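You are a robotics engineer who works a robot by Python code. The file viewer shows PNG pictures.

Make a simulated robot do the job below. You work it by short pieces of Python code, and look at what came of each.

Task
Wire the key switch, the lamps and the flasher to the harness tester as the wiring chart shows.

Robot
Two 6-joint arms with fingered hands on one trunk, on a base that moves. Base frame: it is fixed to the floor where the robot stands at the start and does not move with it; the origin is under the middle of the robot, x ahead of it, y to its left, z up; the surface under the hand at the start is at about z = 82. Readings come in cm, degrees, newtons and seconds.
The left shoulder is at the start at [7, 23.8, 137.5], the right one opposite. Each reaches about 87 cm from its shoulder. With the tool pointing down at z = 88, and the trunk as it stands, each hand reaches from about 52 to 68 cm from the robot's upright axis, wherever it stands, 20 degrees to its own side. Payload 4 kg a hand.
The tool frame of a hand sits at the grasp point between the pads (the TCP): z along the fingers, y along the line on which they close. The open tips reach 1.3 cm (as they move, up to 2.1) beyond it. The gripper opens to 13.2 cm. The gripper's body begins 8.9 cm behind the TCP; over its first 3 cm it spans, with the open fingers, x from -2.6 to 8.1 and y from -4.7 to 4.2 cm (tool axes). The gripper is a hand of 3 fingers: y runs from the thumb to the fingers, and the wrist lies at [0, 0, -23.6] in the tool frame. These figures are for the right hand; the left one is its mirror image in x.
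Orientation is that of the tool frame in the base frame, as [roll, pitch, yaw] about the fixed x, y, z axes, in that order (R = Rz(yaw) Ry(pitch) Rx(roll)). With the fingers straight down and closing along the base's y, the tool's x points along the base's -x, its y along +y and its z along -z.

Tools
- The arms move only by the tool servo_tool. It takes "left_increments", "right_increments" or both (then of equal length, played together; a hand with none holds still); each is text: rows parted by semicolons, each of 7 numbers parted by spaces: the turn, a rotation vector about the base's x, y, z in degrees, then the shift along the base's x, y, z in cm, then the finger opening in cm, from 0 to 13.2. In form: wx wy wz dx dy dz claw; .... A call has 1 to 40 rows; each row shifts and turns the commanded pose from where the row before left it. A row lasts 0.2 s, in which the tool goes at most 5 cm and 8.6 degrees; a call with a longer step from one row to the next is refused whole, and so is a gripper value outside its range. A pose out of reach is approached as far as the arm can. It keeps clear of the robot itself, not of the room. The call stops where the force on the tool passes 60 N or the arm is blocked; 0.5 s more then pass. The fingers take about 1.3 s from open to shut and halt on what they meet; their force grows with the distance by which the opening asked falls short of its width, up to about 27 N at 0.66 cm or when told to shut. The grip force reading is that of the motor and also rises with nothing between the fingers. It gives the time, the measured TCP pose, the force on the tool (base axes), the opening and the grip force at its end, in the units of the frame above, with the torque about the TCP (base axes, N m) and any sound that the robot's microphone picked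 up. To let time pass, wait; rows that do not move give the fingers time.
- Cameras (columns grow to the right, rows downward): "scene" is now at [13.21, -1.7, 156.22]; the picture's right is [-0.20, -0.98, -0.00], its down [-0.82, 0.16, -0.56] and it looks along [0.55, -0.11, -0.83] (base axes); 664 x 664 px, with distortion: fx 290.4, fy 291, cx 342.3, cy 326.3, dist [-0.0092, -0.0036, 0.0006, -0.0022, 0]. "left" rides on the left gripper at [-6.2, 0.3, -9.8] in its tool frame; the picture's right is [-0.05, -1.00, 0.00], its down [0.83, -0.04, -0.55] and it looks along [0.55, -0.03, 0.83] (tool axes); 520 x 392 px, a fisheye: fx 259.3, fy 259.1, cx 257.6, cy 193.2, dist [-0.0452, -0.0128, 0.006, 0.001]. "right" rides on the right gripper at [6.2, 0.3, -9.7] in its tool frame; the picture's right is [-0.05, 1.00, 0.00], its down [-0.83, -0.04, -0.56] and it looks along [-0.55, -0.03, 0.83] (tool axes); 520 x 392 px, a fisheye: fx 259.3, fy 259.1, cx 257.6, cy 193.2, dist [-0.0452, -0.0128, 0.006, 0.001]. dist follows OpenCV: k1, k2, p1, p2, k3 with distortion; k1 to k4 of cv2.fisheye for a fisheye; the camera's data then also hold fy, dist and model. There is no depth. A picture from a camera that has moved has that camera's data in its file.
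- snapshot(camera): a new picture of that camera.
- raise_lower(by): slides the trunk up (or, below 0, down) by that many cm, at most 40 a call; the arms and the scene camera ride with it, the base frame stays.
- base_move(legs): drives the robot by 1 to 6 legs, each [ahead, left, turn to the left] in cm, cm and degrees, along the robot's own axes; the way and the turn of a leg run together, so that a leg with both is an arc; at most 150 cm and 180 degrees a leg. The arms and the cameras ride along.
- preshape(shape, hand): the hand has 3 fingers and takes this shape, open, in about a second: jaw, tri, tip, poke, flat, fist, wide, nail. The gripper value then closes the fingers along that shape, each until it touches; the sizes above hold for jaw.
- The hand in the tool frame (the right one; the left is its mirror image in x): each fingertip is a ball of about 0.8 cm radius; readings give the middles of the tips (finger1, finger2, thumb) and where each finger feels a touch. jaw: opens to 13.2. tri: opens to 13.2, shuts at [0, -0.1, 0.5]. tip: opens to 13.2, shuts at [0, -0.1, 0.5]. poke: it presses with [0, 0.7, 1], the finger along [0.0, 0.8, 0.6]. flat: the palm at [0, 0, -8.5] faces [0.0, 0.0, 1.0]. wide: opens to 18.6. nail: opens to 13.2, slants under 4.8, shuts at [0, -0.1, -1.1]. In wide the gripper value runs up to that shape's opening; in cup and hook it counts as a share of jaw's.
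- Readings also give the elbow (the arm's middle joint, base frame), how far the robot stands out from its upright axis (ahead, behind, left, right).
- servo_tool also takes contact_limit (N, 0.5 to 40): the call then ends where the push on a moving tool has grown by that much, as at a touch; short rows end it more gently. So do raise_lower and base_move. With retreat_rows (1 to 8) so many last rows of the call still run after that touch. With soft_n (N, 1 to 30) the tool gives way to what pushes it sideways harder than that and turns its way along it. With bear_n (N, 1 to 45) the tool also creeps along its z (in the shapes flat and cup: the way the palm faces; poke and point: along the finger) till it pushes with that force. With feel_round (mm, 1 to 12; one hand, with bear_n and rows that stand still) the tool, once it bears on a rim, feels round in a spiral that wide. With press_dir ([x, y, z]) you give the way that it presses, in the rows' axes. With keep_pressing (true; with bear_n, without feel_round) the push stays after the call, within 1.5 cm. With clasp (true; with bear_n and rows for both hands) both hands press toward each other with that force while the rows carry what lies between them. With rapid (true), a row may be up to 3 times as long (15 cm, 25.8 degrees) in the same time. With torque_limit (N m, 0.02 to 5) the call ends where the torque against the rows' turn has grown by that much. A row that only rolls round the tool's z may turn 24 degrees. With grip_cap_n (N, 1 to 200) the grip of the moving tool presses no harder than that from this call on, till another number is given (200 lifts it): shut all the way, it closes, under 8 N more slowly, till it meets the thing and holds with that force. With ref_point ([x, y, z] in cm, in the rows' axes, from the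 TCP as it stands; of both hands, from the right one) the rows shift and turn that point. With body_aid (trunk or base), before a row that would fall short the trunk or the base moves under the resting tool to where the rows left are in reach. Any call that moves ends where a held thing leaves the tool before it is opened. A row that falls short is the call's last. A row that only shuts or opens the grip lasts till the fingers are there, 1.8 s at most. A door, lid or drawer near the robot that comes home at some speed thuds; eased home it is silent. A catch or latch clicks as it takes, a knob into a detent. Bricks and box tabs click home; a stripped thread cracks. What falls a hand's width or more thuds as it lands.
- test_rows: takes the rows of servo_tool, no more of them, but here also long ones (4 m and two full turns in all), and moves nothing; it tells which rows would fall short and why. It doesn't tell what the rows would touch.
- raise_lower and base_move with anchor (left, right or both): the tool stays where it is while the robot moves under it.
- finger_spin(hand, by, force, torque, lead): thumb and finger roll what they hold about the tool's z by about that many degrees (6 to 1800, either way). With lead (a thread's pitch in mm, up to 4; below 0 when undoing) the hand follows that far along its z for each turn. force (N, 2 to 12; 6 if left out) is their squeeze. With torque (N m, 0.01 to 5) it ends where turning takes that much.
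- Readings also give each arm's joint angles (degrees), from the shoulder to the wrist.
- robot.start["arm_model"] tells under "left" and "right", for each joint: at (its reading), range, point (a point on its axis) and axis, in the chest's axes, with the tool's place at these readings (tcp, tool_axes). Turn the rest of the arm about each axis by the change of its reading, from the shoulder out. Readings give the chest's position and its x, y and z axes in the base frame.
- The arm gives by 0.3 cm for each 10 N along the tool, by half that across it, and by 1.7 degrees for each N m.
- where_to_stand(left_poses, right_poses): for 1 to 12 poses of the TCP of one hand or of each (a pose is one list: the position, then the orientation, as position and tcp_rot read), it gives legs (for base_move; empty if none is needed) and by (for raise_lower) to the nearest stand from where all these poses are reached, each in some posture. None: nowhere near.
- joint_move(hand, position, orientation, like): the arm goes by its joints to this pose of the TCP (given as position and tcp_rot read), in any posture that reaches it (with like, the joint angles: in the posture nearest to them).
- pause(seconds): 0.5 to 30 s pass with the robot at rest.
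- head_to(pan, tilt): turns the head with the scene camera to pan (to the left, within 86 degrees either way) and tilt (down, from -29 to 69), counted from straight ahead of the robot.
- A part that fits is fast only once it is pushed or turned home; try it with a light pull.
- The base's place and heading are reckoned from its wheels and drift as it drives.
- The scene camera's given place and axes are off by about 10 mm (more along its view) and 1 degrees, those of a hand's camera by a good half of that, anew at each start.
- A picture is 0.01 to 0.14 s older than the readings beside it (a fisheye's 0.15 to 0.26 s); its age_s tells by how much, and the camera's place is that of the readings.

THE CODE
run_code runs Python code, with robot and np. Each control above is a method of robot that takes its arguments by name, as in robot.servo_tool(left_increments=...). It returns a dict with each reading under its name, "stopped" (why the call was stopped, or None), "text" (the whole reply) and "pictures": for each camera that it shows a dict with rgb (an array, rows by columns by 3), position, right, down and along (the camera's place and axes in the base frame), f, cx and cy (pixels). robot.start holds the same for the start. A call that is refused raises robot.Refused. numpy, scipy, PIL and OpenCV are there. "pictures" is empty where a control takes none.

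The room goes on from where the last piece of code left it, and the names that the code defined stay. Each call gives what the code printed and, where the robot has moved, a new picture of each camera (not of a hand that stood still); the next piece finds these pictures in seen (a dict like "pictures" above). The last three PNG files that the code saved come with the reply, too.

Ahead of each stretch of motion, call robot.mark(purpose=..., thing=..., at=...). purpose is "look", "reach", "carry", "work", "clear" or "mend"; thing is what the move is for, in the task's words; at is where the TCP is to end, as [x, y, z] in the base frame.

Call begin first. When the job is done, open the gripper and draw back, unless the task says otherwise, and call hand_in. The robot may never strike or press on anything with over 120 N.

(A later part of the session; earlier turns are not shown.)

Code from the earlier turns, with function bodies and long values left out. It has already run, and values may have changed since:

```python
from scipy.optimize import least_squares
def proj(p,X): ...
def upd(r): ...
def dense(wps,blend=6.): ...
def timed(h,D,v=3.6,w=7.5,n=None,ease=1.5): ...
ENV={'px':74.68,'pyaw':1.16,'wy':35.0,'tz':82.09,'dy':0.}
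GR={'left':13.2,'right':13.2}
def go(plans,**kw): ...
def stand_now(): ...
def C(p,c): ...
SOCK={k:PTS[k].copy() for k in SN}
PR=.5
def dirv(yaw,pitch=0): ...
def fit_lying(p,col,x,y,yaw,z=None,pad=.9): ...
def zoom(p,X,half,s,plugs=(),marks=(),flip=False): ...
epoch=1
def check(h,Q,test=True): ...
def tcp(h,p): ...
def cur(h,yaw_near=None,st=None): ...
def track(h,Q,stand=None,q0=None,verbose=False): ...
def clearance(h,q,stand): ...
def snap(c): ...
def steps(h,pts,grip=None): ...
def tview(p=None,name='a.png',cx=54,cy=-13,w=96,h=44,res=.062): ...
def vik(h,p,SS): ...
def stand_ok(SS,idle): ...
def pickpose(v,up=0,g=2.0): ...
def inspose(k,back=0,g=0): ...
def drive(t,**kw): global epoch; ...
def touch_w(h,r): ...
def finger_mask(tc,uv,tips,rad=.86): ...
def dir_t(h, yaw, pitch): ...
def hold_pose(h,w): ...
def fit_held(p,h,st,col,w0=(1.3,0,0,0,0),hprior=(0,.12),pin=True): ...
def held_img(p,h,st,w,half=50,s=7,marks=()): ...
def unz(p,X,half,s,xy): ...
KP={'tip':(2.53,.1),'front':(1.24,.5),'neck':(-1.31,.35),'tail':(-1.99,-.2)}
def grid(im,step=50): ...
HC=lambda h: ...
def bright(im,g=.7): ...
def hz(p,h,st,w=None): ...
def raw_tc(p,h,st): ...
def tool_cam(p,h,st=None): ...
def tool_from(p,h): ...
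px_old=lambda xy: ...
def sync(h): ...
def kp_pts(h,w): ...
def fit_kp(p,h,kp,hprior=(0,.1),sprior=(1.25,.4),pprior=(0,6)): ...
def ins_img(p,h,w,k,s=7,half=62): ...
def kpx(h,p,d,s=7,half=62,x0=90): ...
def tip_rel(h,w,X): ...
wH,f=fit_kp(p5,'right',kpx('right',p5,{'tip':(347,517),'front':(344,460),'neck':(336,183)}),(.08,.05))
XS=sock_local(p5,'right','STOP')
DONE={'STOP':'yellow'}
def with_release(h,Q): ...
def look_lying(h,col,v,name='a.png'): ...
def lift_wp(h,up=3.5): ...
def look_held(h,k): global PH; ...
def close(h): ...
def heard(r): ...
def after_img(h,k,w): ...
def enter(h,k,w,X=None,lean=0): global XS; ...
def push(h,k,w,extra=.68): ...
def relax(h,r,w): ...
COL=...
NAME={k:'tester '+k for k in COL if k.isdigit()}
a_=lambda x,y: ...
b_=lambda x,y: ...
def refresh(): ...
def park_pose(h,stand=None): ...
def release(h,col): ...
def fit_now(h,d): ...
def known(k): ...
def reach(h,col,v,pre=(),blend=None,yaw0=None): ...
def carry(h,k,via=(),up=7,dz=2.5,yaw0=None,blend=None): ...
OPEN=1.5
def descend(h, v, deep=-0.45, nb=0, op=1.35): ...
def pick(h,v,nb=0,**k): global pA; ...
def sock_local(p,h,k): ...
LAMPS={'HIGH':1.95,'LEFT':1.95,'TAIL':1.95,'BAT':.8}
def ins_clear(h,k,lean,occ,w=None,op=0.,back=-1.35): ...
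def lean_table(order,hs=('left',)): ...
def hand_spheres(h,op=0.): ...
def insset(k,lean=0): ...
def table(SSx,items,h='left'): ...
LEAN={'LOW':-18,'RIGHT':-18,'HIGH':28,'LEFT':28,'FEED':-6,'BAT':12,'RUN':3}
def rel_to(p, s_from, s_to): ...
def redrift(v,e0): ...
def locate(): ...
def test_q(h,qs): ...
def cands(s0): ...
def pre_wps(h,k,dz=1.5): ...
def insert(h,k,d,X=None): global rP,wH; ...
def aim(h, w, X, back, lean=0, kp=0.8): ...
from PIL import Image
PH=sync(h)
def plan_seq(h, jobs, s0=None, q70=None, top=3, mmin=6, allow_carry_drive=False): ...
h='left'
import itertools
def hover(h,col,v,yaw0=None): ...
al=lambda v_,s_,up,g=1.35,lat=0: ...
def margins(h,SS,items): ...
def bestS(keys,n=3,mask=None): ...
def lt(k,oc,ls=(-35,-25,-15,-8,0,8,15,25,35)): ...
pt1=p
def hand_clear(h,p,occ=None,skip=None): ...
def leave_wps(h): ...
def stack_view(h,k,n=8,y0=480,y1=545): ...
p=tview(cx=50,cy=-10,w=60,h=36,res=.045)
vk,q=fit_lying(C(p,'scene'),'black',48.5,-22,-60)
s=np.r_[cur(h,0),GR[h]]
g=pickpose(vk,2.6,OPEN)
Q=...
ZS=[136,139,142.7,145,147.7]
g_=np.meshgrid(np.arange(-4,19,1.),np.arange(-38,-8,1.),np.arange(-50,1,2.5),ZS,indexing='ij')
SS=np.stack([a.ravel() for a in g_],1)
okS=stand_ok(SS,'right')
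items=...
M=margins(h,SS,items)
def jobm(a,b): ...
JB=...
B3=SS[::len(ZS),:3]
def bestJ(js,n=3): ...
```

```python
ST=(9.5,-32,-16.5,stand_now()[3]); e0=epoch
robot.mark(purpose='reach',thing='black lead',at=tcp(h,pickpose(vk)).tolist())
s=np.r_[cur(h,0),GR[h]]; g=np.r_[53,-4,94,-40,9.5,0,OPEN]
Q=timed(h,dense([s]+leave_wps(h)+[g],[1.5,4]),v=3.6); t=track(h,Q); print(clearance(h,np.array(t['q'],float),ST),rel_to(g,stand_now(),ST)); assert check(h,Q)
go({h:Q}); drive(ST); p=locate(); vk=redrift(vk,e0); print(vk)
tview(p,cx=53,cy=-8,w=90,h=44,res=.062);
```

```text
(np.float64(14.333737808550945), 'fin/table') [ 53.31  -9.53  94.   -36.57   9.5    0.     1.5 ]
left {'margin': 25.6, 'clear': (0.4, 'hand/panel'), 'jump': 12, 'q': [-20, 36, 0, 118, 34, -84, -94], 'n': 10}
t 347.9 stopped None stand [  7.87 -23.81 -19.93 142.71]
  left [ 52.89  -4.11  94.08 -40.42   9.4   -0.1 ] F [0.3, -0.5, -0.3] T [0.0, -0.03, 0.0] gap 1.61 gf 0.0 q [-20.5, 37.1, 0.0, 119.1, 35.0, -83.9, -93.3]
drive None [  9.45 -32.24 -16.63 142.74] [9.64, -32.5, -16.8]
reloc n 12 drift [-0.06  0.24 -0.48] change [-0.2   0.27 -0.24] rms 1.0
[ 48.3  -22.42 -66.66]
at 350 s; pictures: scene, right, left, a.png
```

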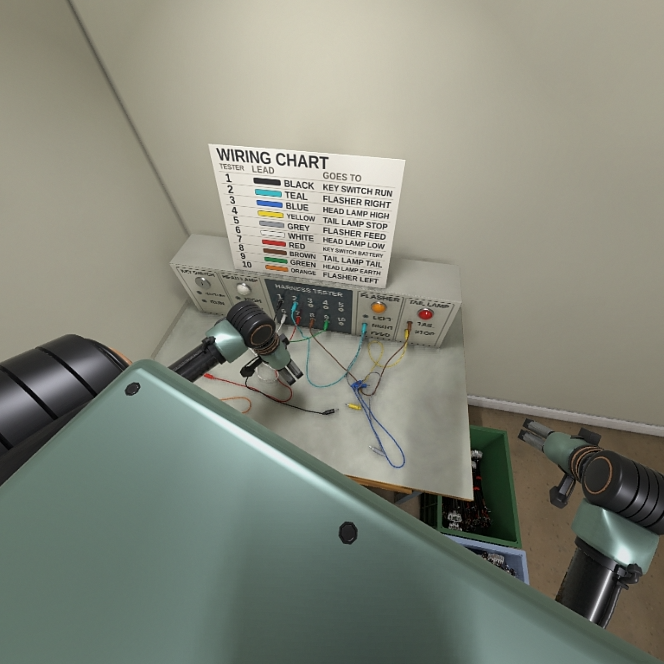

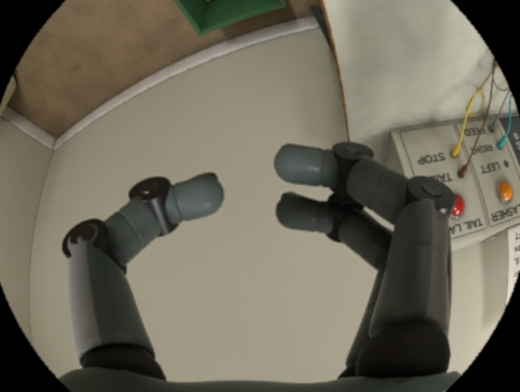

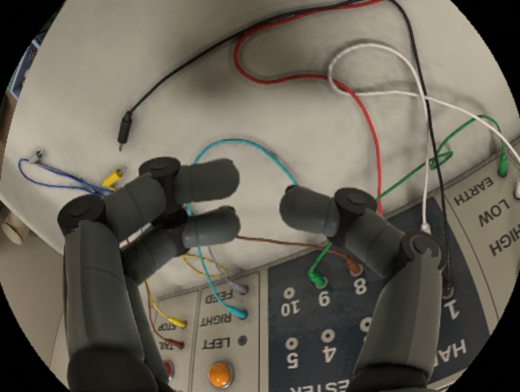

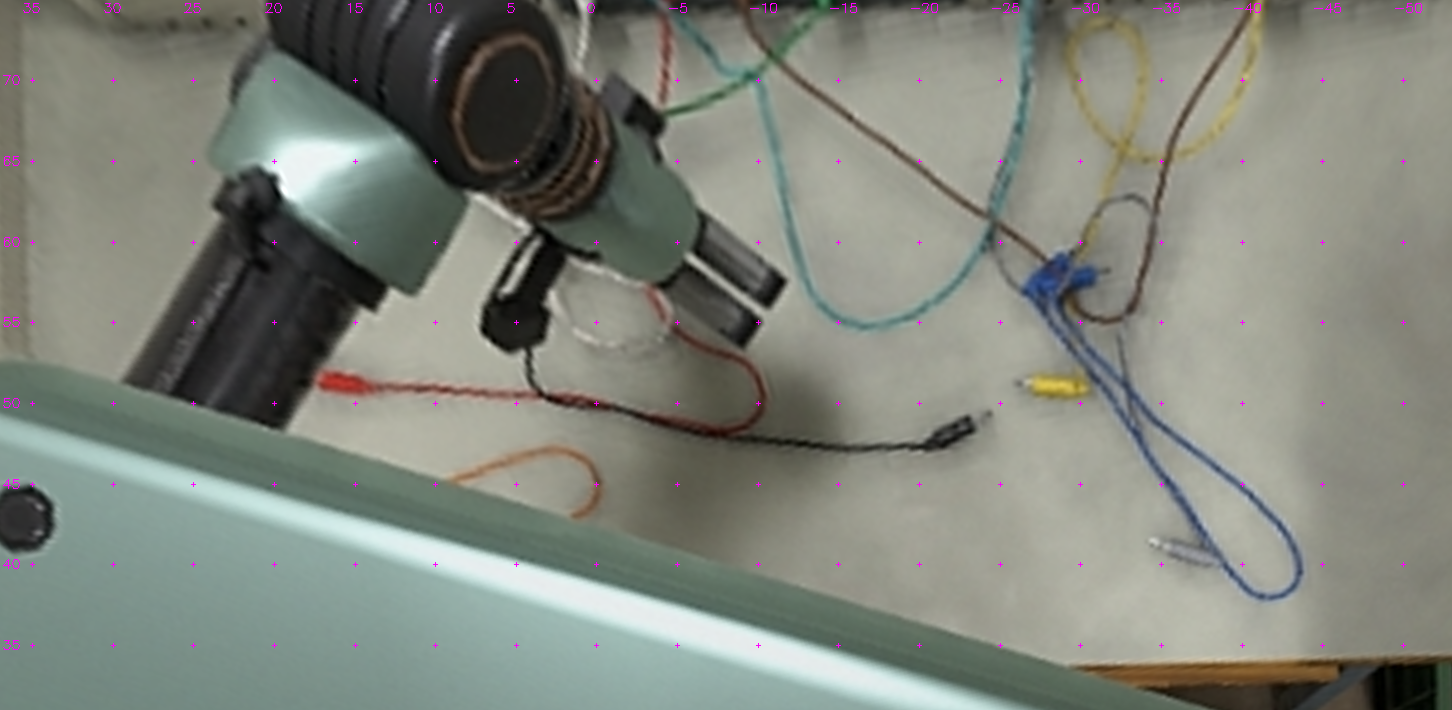

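```python
p=sync(h); vk2,q=fit_lying(C(p,h),'black',*vk); print(vk2,q)
va=np.r_[(vk2[:2]+vk[:2])/2,-63]
s=np.r_[cur(h,-40),GR[h]]; g=pickpose(va,2.6,OPEN)+[0,0,5.2,0,0,0,0]
Q=timed(h,dense([s,g+[0,1.2,1.2,2,0,0,0],g],[2]),v=3.4); assert check(h,Q)
go({h:Q}); r=upd(robot.raise_lower(by=-5.2)); print(stand_now())
v=look_lying(h,'black',va)
print({k:int(x[0]) for k,x in margins(h,np.array([stand_now()]),['RUN']).items()})
```

```text
[ 48.57 -22.22 -65.65] 0.8988113368678788
left {'margin': 12.3, 'clear': (10.8, 'fin/table'), 'jump': 9, 'q': [-19, 1, 0, 117, 8, -92, -135], 'n': 6}
t 351.2 stopped None stand [  9.4  -32.09 -16.62 142.82]
  left [ 47.74 -21.24  90.33 -63.23   9.4   -0.2 ] F [0.3, -0.4, -0.4] T [-0.01, -0.02, -0.03] gap 1.61 gf 0.0 q [-20.1, 1.9, 0.0, 118.4, 8.7, -91.7, -135.0]
(np.float64(9.450210105702714), np.float64(-32.06100507852385), np.float64(-16.624608240714835), np.float64(137.69))
plug [ 47.9  -21.67 -76.77] q 0.60 moved [ -0.53   0.65 -13.77]
{'RUN': 11}
at 352 s; pictures: scene, right, left, a.png
```

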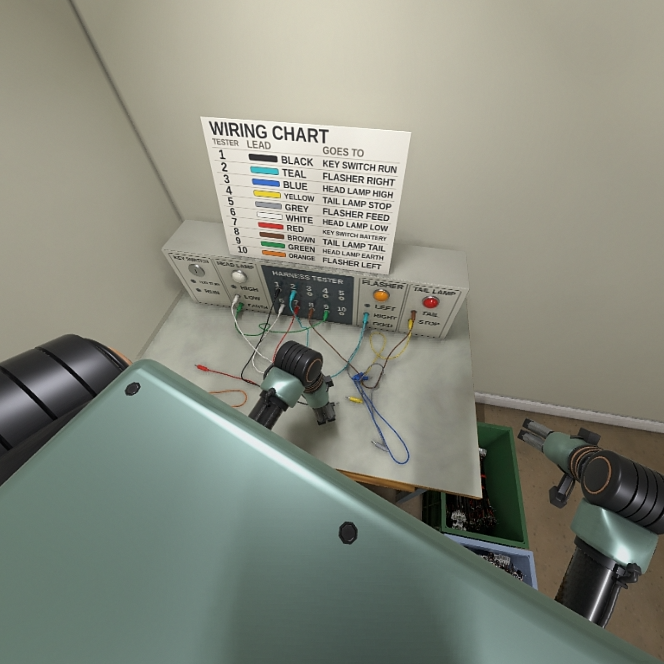

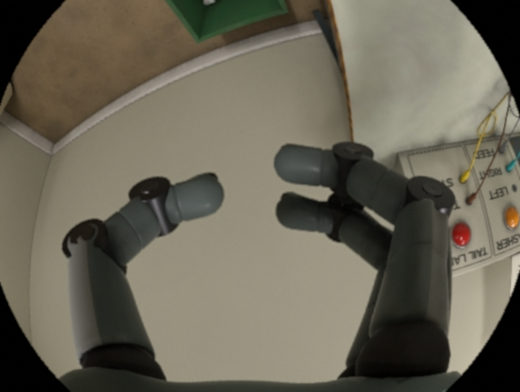

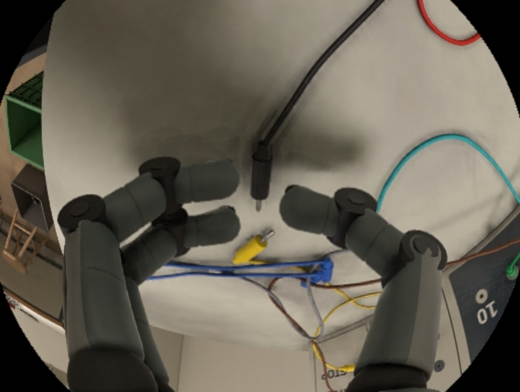

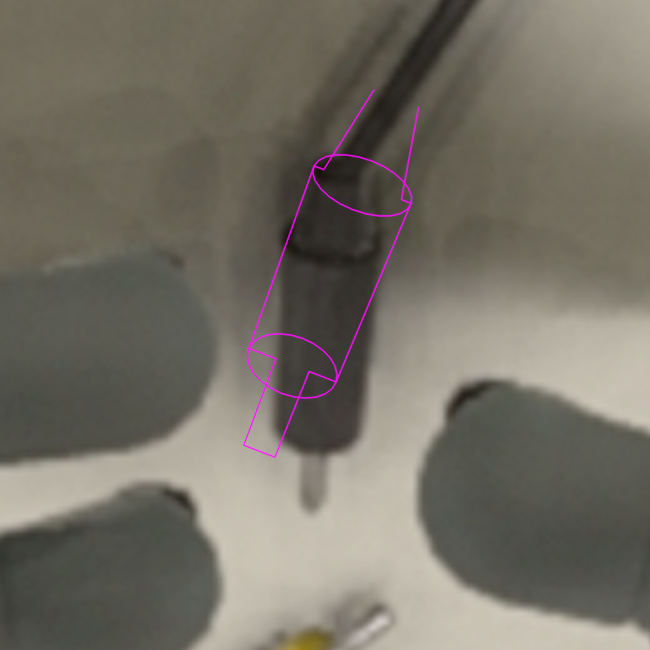

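```python
print(KP)
def lying_kp(h,vz,d,v0,name='a.png'):
    pc=C(snap(h),h); cz=np.r_[vz[:2],ENV['tz']+PR+.8]; kp={n:unz(pc,cz,65,5,xy) for n,xy in d.items()}
    def rs(w): 
        cen=np.r_[w[:2],ENV['tz']+PR]; return np.concatenate([proj(pc,cen+dirv(w[2])*KP[n][0]+[0,0,KP[n][1]])-kp[n] for n in kp])
    s_=least_squares(rs,v0,x_scale=[1,1,20]); w=s_.x; print('plug',w,'res',s_.fun); cen=np.r_[w[:2],ENV['tz']+PR]
    Image.fromarray(bright(zoom(pc,cen+[0,0,.8],65,5,[(cen,dirv(w[2]))]))).save(name); return w
v=lying_kp(h,v,{'tip':(313,514),'front':(317,454),'neck':(330,256)},va)
```

```text
{'tip': (2.53, 0.1), 'front': (1.24, 0.5), 'neck': (-1.31, 0.35), 'tail': (-1.99, -0.2)}
plug [ 48.28 -22.36 -62.42] res [-0.05 -0.82  0.1   0.39 -0.05  0.26]
at 352 s; pictures: a.png
```

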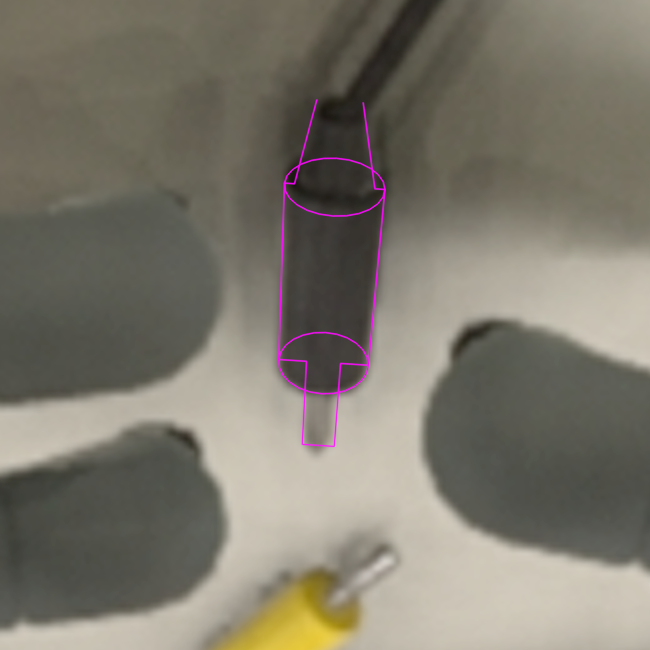

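```python
pick(h,v)
s=np.r_[cur(h,-62),0]
Q=timed(h,dense([s,s+[0,1,7,0,0,0,0],[56,5,92,-25,9.5,0,0]]+pre_wps(h,'RUN',2),[4,8,4]),v=3.3)
t=track(h,Q,verbose=True)
```

```text
t 353.9 stopped None stand [  9.31 -32.13 -16.62 137.73]
  left [ 47.68 -21.26  82.19 -62.73   9.4   -0.2 ] F [-1.2, 0.7, 6.2] T [0.08, 0.13, 0.01] gap 1.37 gf 0.0 q [-19.9, 1.4, 0.0, 112.6, 8.1, -86.3, -135.5]
  off [-0.03 -0.2  -0.14 -0.07 -0.06 -0.13] tips z [82.87 83.07 83.06] touch [[46.03, -20.47, 81.94], None, [48.23, -20.38, 81.97]]
  closed [[-1.26, 1.05, -1.24], [1.12, 1.04, -1.12], [-0.07, -1.24, -1.32]] F [-2.3, 0.6, 6.5] gf 8.3 [[45.85, -20.52, 82.1], [47.74, -22.35, 82.75], [48.07, -21.05, 82.68]]
0 [ 47.8 -21.7  82.3 -62.5   9.4  -0.2   0. ] [ -19    0    0  112    7  -87 -136] 11 2.9 fin/table
1 [ 47.8 -21.6  83.3 -62.5   9.4  -0.2   0. ] [ -19    0    0  114    7  -88 -135] 11 3.9 fin/table
2 [ 47.8 -21.1  86.5 -62.4   9.4  -0.2   0. ] [ -19    2    0  120    9  -94 -134] 13 7.1 fin/table
3 [ 48.3 -19.4  89.  -60.4   9.4  -0.2   0. ] [ -19    8    0  124   14  -98 -128] 17 9.6 fin/table
4 [ 49.2 -16.5  89.7 -56.2   9.4  -0.2   0. ] [ -20   18    0  125   22  -95 -118] 19 10.3 fin/table
5 [ 50.1 -13.5  90.1 -51.8   9.4  -0.2   0. ] [ -21   29    0  124   30  -91 -109] 20 10.6 fin/table
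6 [ 51.1 -10.4  90.4 -47.5   9.4  -0.1   0. ] [ -23   39    0  123   38  -84 -101] 21 11.0 fin/table
7 [ 52.1  -7.4  90.7 -43.1   9.5  -0.1   0. ] [-26  50   0 121  44 -77 -93] 23 11.3 fin/table
8 [ 53.   -4.4  91.  -38.7   9.5  -0.1   0. ] [-30  61   0 119  51 -68 -86] 25 11.6 fin/table
9 [ 54.   -1.4  91.3 -34.3   9.5  -0.1   0. ] [-36  74   0 117  57 -56 -78] 27 11.0 elbow/wall
10 no ik [ 54.94   1.66  91.6  -29.99   9.48   0.01   0.  ]
11 no ik [ 55.91   4.69  91.76 -25.96   9.45   0.14   0.  ]
12 no ik [ 56.89   7.72  91.82 -22.18   9.4    0.35   0.  ]
13 no ik [ 57.87  10.75  91.78 -18.64   9.33   0.63   0.  ]
14 no ik [ 58.86  13.77  91.67 -15.26   9.24   0.96   0.  ]
15 no ik [ 59.85  16.8   91.56 -11.91   9.15   1.29   0.  ]
16 no ik [60.83 19.83 91.44 -8.55  9.06  1.62  0.  ]
17 [61.8 22.8 91.3 -5.2  9.   2.   0. ] [-31  79   0  75  87 -49 -96] 35 9.5 palm-/panel
18 [63.8 25.2 90.8 -2.6  8.9  2.4  0. ] [ -13   69    0   65   76  -60 -101] 53 7.4 thumb/wall
19 [66.7 25.6 89.6 -2.2  8.9  2.8  0. ] [   3   60    0   53   63  -66 -108] 41 4.7 palm-/panel
20 [67.7 25.7 89.2 -2.2  8.9  3.   0. ] [   8   57    0   49   59  -67 -110] 37 3.7 palm-/panel
at 355 s; pictures: scene, left
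```

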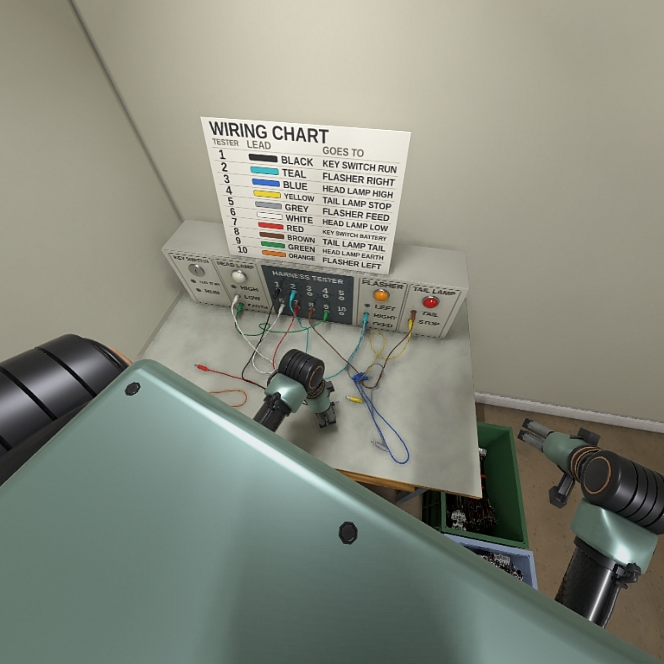

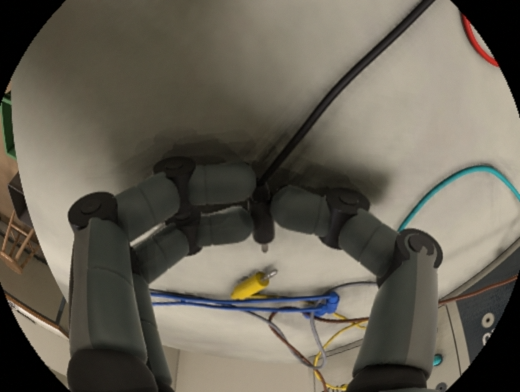

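```python
def path_score(h,Q,st=None):
    S=np.array([st or stand_now()]); m=[];ew=[]
    for p_ in Q[1:]:
        a,q=vik(h,p_,S); m.append(a[0])
    return min(m)
out=[]
for x,y,z,yw,tl,ln in itertools.product((58,60,62),(-4,4),(90.5,91.5),(-35,-15),(9.5,2),(0,8)):
    Qx=timed(h,dense([s,s+[0.5,1,6.5,0,0,0,0],[x,y,z,yw,tl,ln,0]]+pre_wps(h,'RUN',1.3),[4,8,4]),v=3.3)
    out.append((round(path_score(h,Qx),1),x,y,z,yw,tl,ln))
for o in sorted(out)[::-1][:14]: print(o)
```

```text
(np.float64(17.3), 62, 4, 91.5, -15, 9.5, 8)
(np.float64(17.3), 62, 4, 91.5, -15, 9.5, 0)
(np.float64(17.3), 62, 4, 91.5, -35, 9.5, 8)
(np.float64(17.3), 62, 4, 91.5, -35, 9.5, 0)
(np.float64(17.3), 62, 4, 90.5, -15, 9.5, 8)
(np.float64(17.3), 62, 4, 90.5, -15, 9.5, 0)
(np.float64(17.3), 62, 4, 90.5, -15, 2, 8)
(np.float64(17.3), 62, 4, 90.5, -35, 9.5, 8)
(np.float64(17.3), 62, 4, 90.5, -35, 9.5, 0)
(np.float64(17.3), 62, 4, 90.5, -35, 2, 8)
(np.float64(17.3), 62, -4, 91.5, -15, 9.5, 8)
(np.float64(17.3), 62, -4, 91.5, -35, 9.5, 8)
(np.float64(17.3), 62, -4, 90.5, -15, 9.5, 8)
(np.float64(17.3), 62, -4, 90.5, -15, 9.5, 0)
at 355 s; pictures: none, as the robot has not moved
```

```python
robot.mark(purpose='carry',thing='black lead',at=tcp(h,inspose('RUN')).tolist())
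Q=timed(h,dense([s,s+[0.5,1,6.5,0,0,0,0],[61.3,2,91.5,-25,9.5,5,0]]+pre_wps(h,'RUN',1.3),[4,8,4]),v=3.3); print(path_score(h,Q)); assert path_score(h,Q)>8 and check(h,Q)
r=go({h:Q},grip_cap_n=16); print(r[h+'_fingertips'],r.get(h+'_touch'),heard(r)); look_held(h,'RUN'); stack_view(h,'RUN')
```

```text
17.290154875777805
left {'margin': 11.5, 'clear': (3.7, 'palm-/panel'), 'jump': 16, 'q': [8, 57, 0, 49, 59, -67, -110], 'n': 20}
t 359.6 stopped None stand [  9.41 -31.92 -16.63 137.68]
  left [67.58 26.33 88.79 -2.16  9.12  3.36] F [0.4, 0.1, -0.1] T [0.0, 0.02, 0.0] gap 0.2 gf 11.4 q [7.6, 57.7, 0.0, 48.6, 60.0, -65.6, -111.1]
[[-1.14, 0.92, -1.25], [1.24, 0.91, -1.01], [-0.01, -1.15, -1.16]] [[-0.93, 0.34, -0.85], [0.97, 0.37, -0.65], [0.2, -0.51, -0.72]] []
at 360 s; pictures: scene, left, a.png
```

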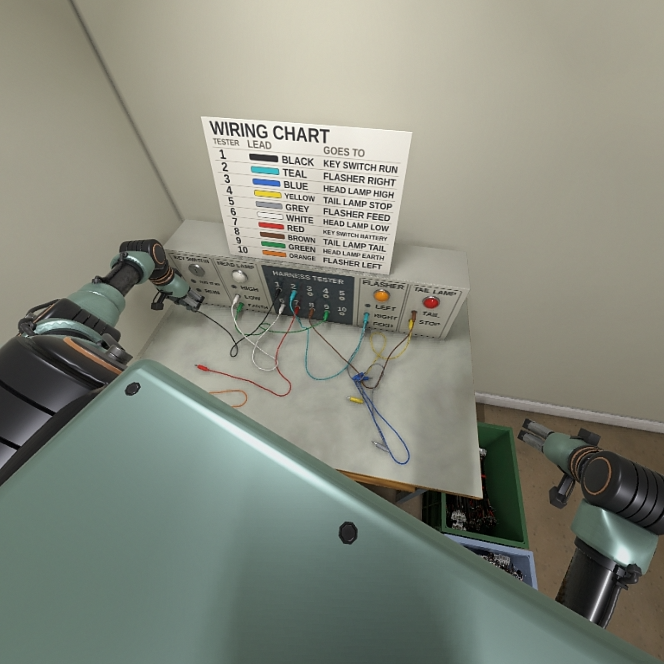

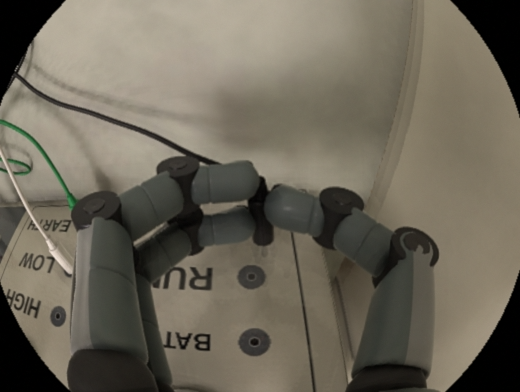

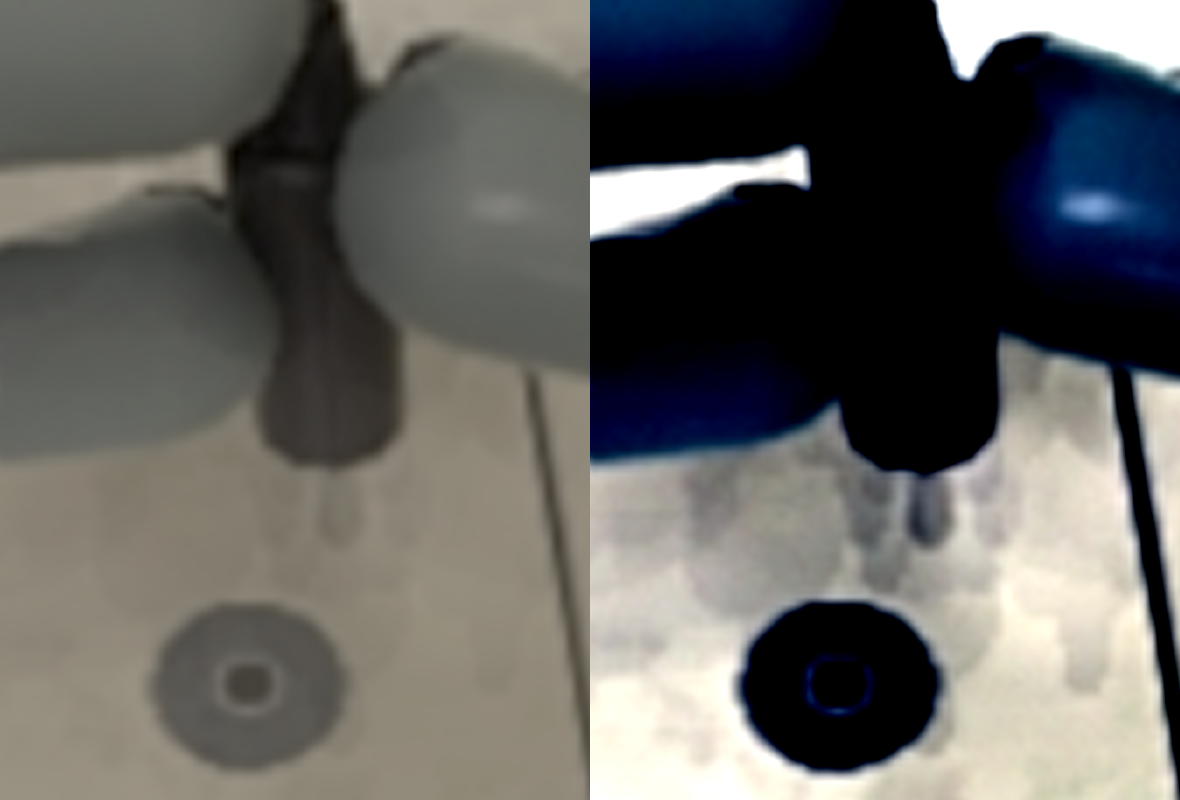

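```python
d={'tip':(339,549),'front':(332,468),'neck':(303,160)}
w=fit_now(h,d); print(LAMPS)
for L in(-8,3,10): print(L,ins_clear(h,'RUN',L,list(DONE),w=w),ins_clear(h,'RUN',L,list(DONE),w=w,op=.7),aim(h,w,SOCK['RUN'],-1.9,L),vik(h,aim(h,w,SOCK['RUN'],-2.0,L),np.array([stand_now()])))
Image.fromarray(bright(np.array(Image.fromarray(pt1['rgb']).resize((520,392))))).save('b.png') if False else None
ps=snap('scene'); Image.fromarray(ps['rgb'][235:330,150:270]).resize((1200,950),Image.LANCZOS).save('a.png')
```

```text
hold [ 1.09 -0.07  0.11  6.96  6.12] res [ 0.31 -0.79 -0.46  1.11  0.38 -0.42 -0.13 -0.27  1.02  0.7 ]
{'HIGH': 1.95, 'LEFT': 1.95, 'TAIL': 1.95, 'BAT': 0.8}
-8 ((0.07964297825696809, 'lamp'), -0.06491769862984409) ((0.07964297825696809, 'lamp'), -0.06491769862984409) [71.44 25.7  89.13 -5.26  5.58 -7.94  0.  ] (array([-99.]), array([[nan, nan, nan, nan, nan, nan, nan]]))
3 ((-0.2600317053709156, 'lamp'), -0.06491769862983876) ((-0.2600317053709156, 'lamp'), -0.06491769862983876) [71.44 25.74 89.14 -5.21  4.24  2.98  0.  ] (array([-99.]), array([[nan, nan, nan, nan, nan, nan, nan]]))
10 ((-0.4161628531925694, 'lamp'), -0.06491769862984675) ((-0.4161628531925694, 'lamp'), -0.06491769862984675) [71.43 25.76 89.16 -5.3   3.38  9.93  0.  ] (array([8.55]), array([[  28.86,   49.04,    0.  ,   34.22,   34.83,  -70.78, -116.56]]))
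at 360 s; pictures: a.png
```

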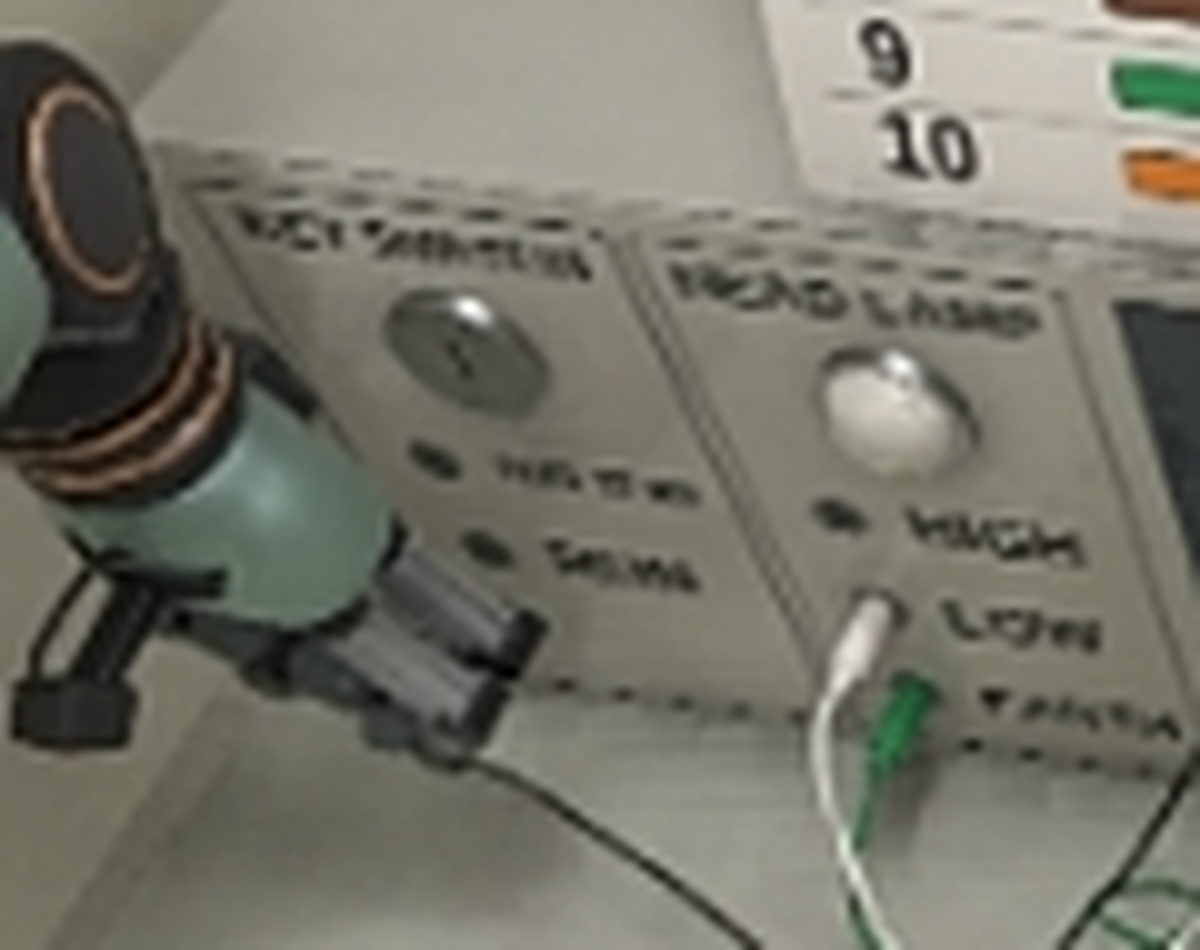

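```python
S0=np.array([stand_now()])
for kp_ in(0,.25):
    for L in(0,3,6,9):
        a=aim(h,w,SOCK['RUN']+[.25,0,.1],-1.35,L,kp=kp_); b=aim(h,w,SOCK['RUN']+[.25,0,.1],-2.03,L,kp=kp_)
        a0=aim(h,w,SOCK['RUN'],-1.35,L,kp=kp_)
        print(kp_,L,np.round(a[3:6],1),hand_clear(h,a0),[(int(vik(h,b,S0+[0,0,0,dz_])[0][0]),np.round(vik(h,b,S0+[0,0,0,dz_])[1][0,3])) for dz_ in(0,-2,-4)])
```

```text
0 0 [-5.2  9.5  0. ] (0.64, 'lamp') [(-1, np.float64(20.0)), (6, np.float64(31.0)), (10, np.float64(37.0))]
0 3 [-5.2  9.1  3. ] (0.6, 'lamp') [(5, np.float64(30.0)), (10, np.float64(37.0)), (14, np.float64(42.0))]
0 6 [-5.2  8.8  6. ] (0.51, 'lamp') [(9, np.float64(36.0)), (13, np.float64(42.0)), (16, np.float64(46.0))]
0 9 [-5.3  8.4  8.9] (0.47, 'lamp') [(12, np.float64(40.0)), (16, np.float64(45.0)), (19, np.float64(50.0))]
0.25 0 [-5.2  8.   0. ] (0.38, 'lamp') [(-99, np.float64(nan)), (3, np.float64(27.0)), (8, np.float64(35.0))]
0.25 3 [-5.2  7.6  3. ] (0.33, 'lamp') [(2, np.float64(26.0)), (8, np.float64(34.0)), (12, np.float64(40.0))]
0.25 6 [-5.2  7.2  6. ] (0.25, 'lamp') [(7, np.float64(33.0)), (12, np.float64(39.0)), (15, np.float64(44.0))]
0.25 9 [-5.3  6.9  8.9] (0.21, 'lamp') [(10, np.float64(38.0)), (14, np.float64(43.0)), (17, np.float64(48.0))]
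at 360 s; pictures: none, as the robot has not moved
```

```python
def enter(h,k,w,X=None,lean=0,kp=.8):
    global XS
    XS=sock_local(PH,h,k) if X is None else X; print('tip rel',tip_rel(h,w,XS))
    robot.mark(purpose='work',thing='%s lead into %s'%(COL[k],NAME[k]),at=tcp(h,aim(h,w,XS,-1.35)).tolist())
    b0=-tip_rel(h,w,XS)[0]
    Q=steps(h,[aim(h,w,XS,b,lean,kp=kp) for b in(1.3,.8,.4,.15,-.1,-.3,-.5) if b<b0-.1])
    r=go({h:Q},contact_limit=5); sync(h); t=tip_rel(h,w,XS); print('entered',t,heard(r)); return t[0]>.25,r
def push(h,k,w,extra=.68,rise=.06):
    t=tip_rel(h,w,XS); c=np.r_[cur(h),0]; n_=dirv(ENV['pyaw']); L=1.35+extra-t[0]
    Q=steps(h,[c+np.r_[n_*L*f+[0,0,rise*min(1,1.5*f)],0,0,0,0] for f in(.2,.4,.6,.75,.9,1,1)])
    r=go({h:Q},contact_limit=24,grip_cap_n=25); sync(h); print('pushed',tip_rel(h,w,XS),heard(r),r[h+'_fingertips']); return r
def insert(h,k,d,X=None,kp=.8):
    global wH,rP
    lean=LEAN.get(k,0)*(1 if h=='left' else 0)
    wH=fit_now(h,d); ok,r=enter(h,k,wH,X,lean,kp)
    if ok:
        rP=push(h,k,wH,rise=.06+max(0,.8-kp)*np.radians(wH[4])*2.4); ok=any('snap' in s for s in heard(rP))
        if ok: relax(h,rP,wH); DONE[k]=COL[k]
    after_img(h,k,wH); print('SEATED' if ok else 'NOT SEATED'); return ok
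LEAN['RUN']=6
insert('left','RUN',d,kp=.12)
```

```text
hold [ 1.09 -0.07  0.11  6.96  6.12] res [ 0.31 -0.79 -0.46  1.11  0.38 -0.42 -0.13 -0.27  1.02  0.7 ]
panel shift [0.36 0.11 0.16] ['BAT', 'RUN', 'HIGH'] rms 0.7
tip rel [-2.01  0.74 -0.1 ]
t 361.6 stopped None stand [  9.37 -31.96 -16.61 137.68]
  left [69.95 25.75 88.86 -5.22  7.74  5.75] F [-4.6, -0.6, 0.2] T [0.02, -0.02, -0.02] gap 0.2 gf 15.6 q [18.4, 53.3, 0.0, 41.6, 49.3, -68.2, -116.3]
entered [ 0.32 -0.11 -0.12] []
t 363.1 stopped None stand [  8.94 -32.01 -16.59 137.75]
  left [70.63 25.85 88.95 -5.03  6.93  5.56] F [-21.1, -2.4, -0.4] T [-0.01, -0.15, 0.02] gap 0.19 gf 25.0 q [26.1, 51.2, 0.0, 33.6, 44.4, -68.2, -120.2]
pushed [ 1.05  0.18 -0.04] [] [[-1.2, 0.9, -1.22], [1.24, 0.91, -1.01], [0.01, -0.95, -1.19]]
NOT SEATED
at 363 s; pictures: scene, right, left, a.png
```

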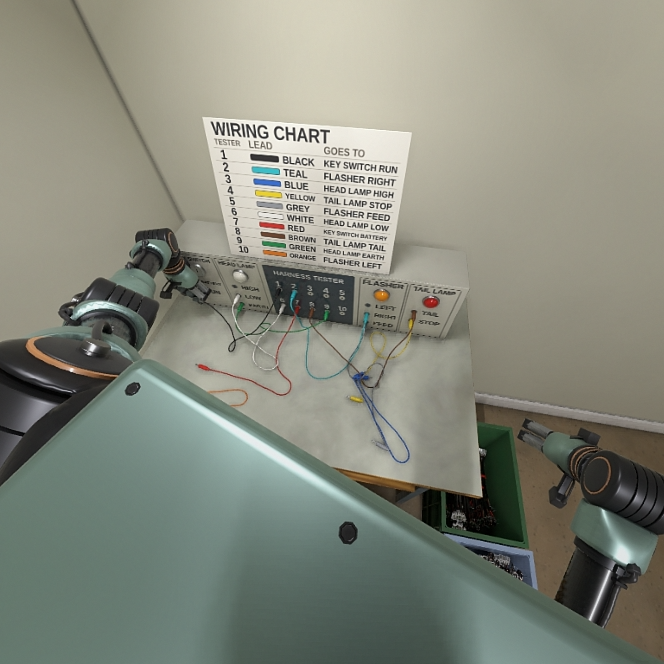

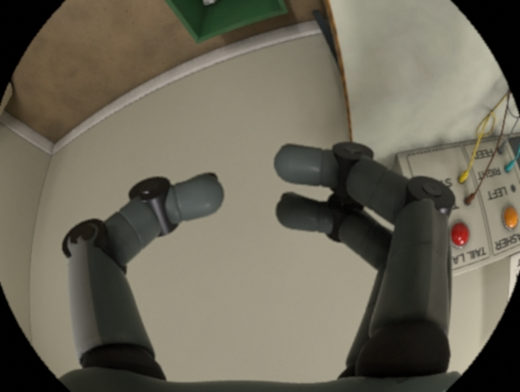

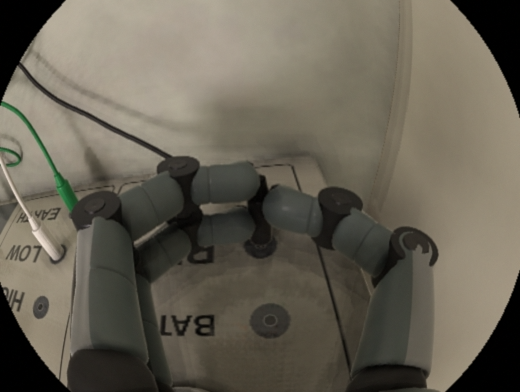

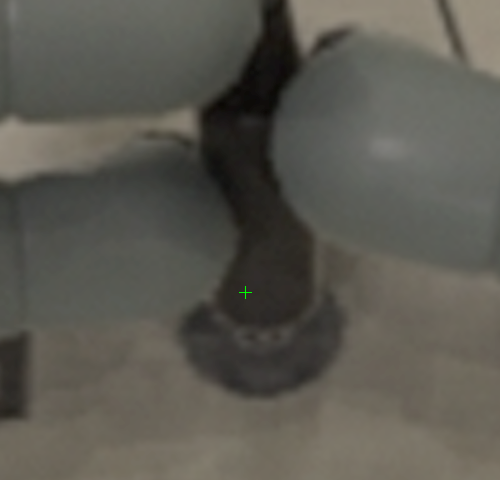

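```python
rows=[(-.3,-.08,.06),(-.15,-.08,.08),(.2,0,.02),(.2,0,0),(.2,0,0),(.15,0,0),(.1,0,0),(0,0,0)]
r=upd(robot.servo_tool(left_increments=';'.join('0 0 0 %.2f %.2f %.2f 0'%x for x in rows),contact_limit=9,grip_cap_n=27)); sync(h)
print(r['stopped'],r['left_force'],r['left_torque'] if 'left_torque' in r else '',heard(r),tip_rel(h,wH,XS),r['left_fingertips'],r['left_joint angles'])
rP=r; after_img(h,'RUN',wH);
```

```text
stopped in row 8 (left hand): the force on the tool changed by as much as was asked; the commanded pose now lies on the row's line, as far along as the tool got [-7.9, -1.3, 1.6] [0.02, -0.04, 0.02] ['heard: snap'] [1.43 0.01 0.06] [[-1.2, 0.9, -1.22], [1.24, 0.91, -1.01], [0.01, -0.95, -1.19]] [27.3, 51.0, 0.0, 32.6, 43.5, -68.5, -120.3]
at 365 s; pictures: scene, left, a.png
```

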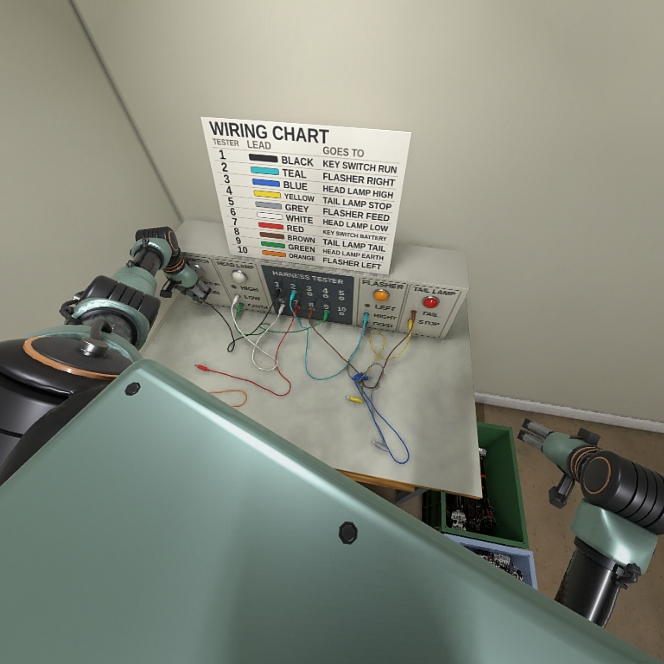

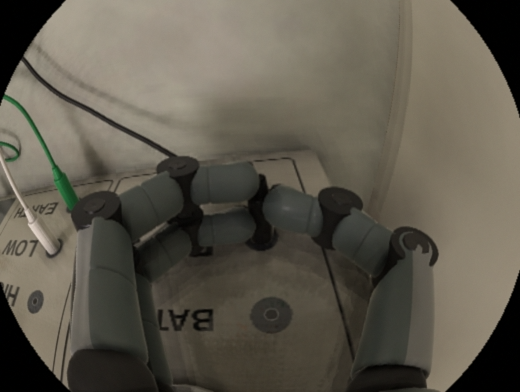

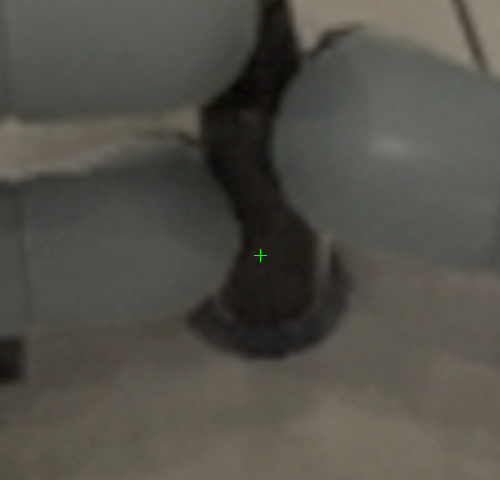

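```python
r=upd(robot.servo_tool(left_increments='0 0 0 .15 0 0 0;0 0 0 .15 0 0 0;0 0 0 0 0 0 0')); p=sync(h)
print(r['stopped'],r['left_force'],heard(r),tip_rel(h,wH,XS),r['left_fingertips']); im1=ins_img(p,h,None,'RUN',s=5)[:480,60:560]
relax(h,r,wH); DONE['RUN']=COL['RUN']; p=sync(h)
Image.fromarray(np.hstack([im1,ins_img(p,h,None,'RUN',s=5)[:480,60:560]])).save('a.png')
```

```text
None [-10.7, -2.3, 2.3] [] [1.44 0.03 0.04] [[-1.2, 0.9, -1.22], [1.24, 0.91, -1.01], [0.01, -0.95, -1.19]]
t 366.7 stopped None stand [  9.45 -31.92 -16.65 137.69]
  left [71.13 25.86 89.22 -4.94  6.73  5.56] F [-2.6, 0.6, 2.7] T [-0.02, 0.03, 0.08] gap 0.15 gf 27.2 q [26.0, 51.4, 0.0, 34.1, 44.4, -68.7, -119.6]
relaxed [1.42 0.   0.06] []
at 367 s; pictures: scene, a.png
```

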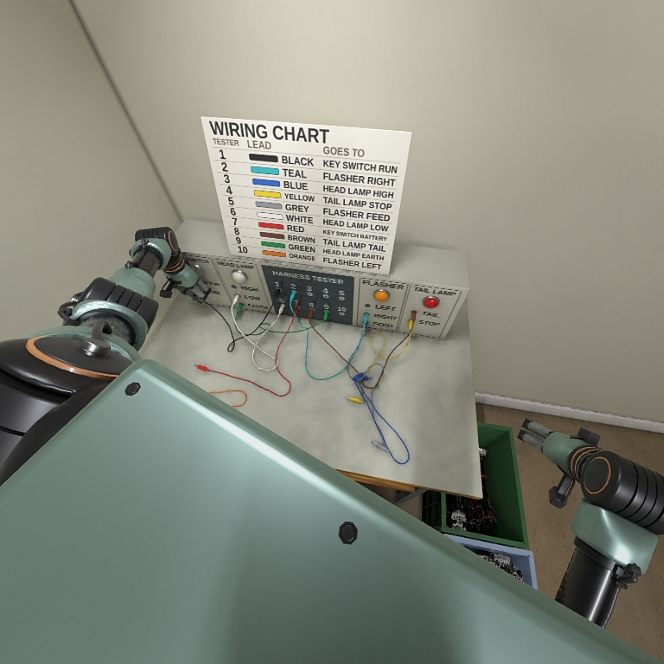

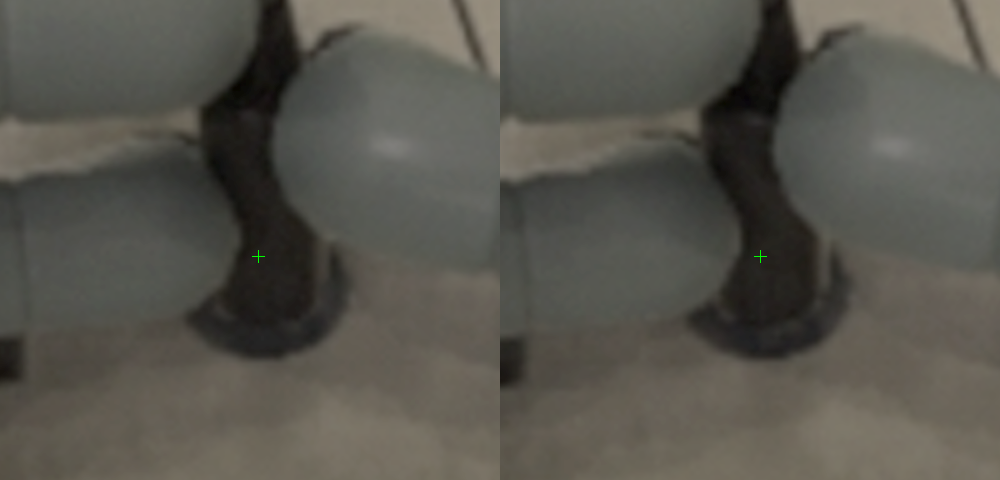

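```python
release(h,'black'); pr=sync(h)
c=np.r_[cur(h,0),OPEN+.2]; n_=dirv(ENV['pyaw'])
vr=known('redB'); print(vr)
wps=[c+np.r_[-1.0*n_+[0,0,1.2],0,1.5,0,0],c+np.r_[-6*n_+[0,-.8,2.0],4,2.5,-2,0]]
Q=timed(h,dense([c]+wps,[1.2]),v=2.8); print([hand_clear(h,p_,skip='RUN') for p_ in Q],path_score(h,Q)); assert check(h,Q)
go({h:Q}); robot.mark(purpose='reach',thing='red lead',at=tcp(h,pickpose(vr)).tolist()); r=upd(robot.raise_lower(by=6)); p=sync(h); print(stand_now(),cur(h,0))
Image.fromarray(ins_img(pr,h,None,'RUN',s=5)[:480,60:560]).save('a.png')
s=np.r_[cur(h,0),GR[h]]; g=pickpose(vr,2.6,OPEN)
Q=timed(h,dense([s,g+[1.5,1,4,-8,0,0,0],g],[3]),v=3.6); print(path_score(h,Q),track(h,Q))
```

```text
released [[-1.19, 1.66, -1.17], [1.12, 1.69, -1.12], [-0.07, -1.73, -1.24]] []
[51.43 15.33 82.04]
[(-0.25, 'lamp'), (0.46, 'lamp'), (2.88, 'lamp'), (5.26, 'lamp'), (6.01, 'lamp')] 13.405085209377598
left {'margin': 27.2, 'clear': (0.3, 'palm-/panel'), 'jump': 14, 'q': [-9, 66, 0, 64, 70, -62, -98], 'n': 4}
t 369.9 stopped None stand [  9.51 -31.84 -16.63 137.67]
  left [64.95 24.89 91.09 -1.28  9.22  3.85] F [-0.3, 0.6, 0.3] T [-0.01, -0.05, -0.03] gap 1.75 gf 0.0 q [-11.5, 68.0, 0.0, 65.5, 71.7, -60.8, -97.9]
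(np.float64(9.460210105702714), np.float64(-31.85100507852385), np.float64(-16.624608240714835), np.float64(143.57)) [65.34 24.91 97.1  -1.28  9.21  3.83]
31.6299561200582 {'margin': 33.8, 'clear': (5.6, 'fin/table'), 'jump': 11, 'q': [-27, 52, 0, 87, 43, -63, 11], 'n': 13}
at 371 s; pictures: scene, right, left, a.png
```

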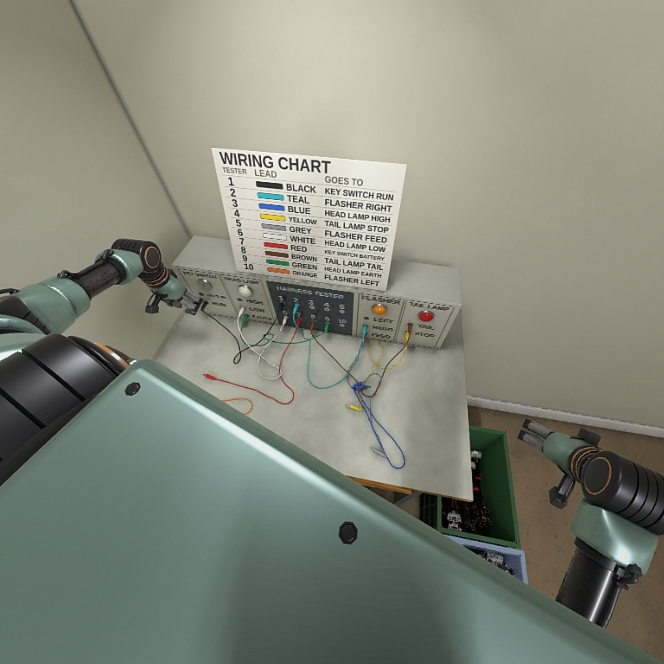

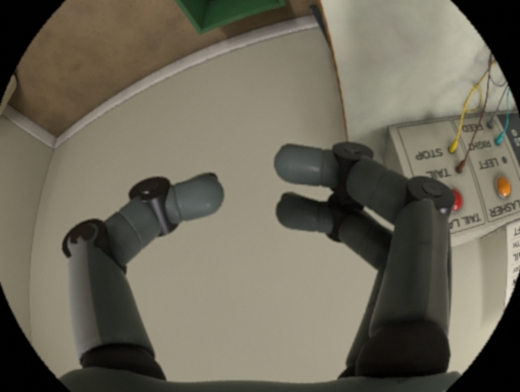

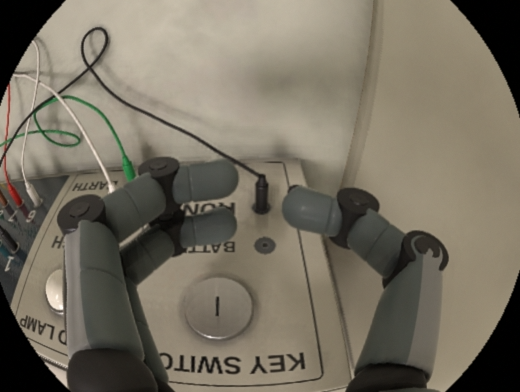

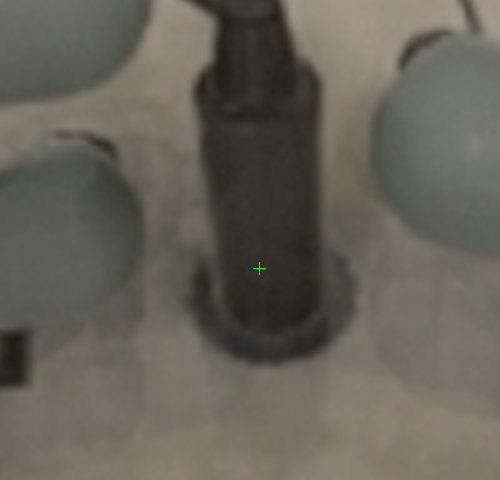

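```python
LEAN['BAT']=20
v=reach(h,'red',vr,pre=[],blend=[3],yaw0=0)
```

```text
left {'margin': 30.4, 'clear': (5.6, 'fin/table'), 'jump': 12, 'q': [-27, 52, 0, 87, 43, -63, 11], 'n': 14}
t 374.4 stopped None stand [  9.41 -32.06 -16.62 143.59]
  left [50.96 14.24 85.05 81.98  9.5  -0.1 ] F [0.6, 0.0, -0.1] T [0.0, -0.01, 0.04] gap 1.58 gf 0.1 q [-28.8, 53.0, 0.0, 87.9, 43.1, -61.4, 12.0]
plug [51.46 16.01 83.35] q 0.96 moved [0.03 0.68 1.31]
at 374 s; pictures: scene, left, a.png
```

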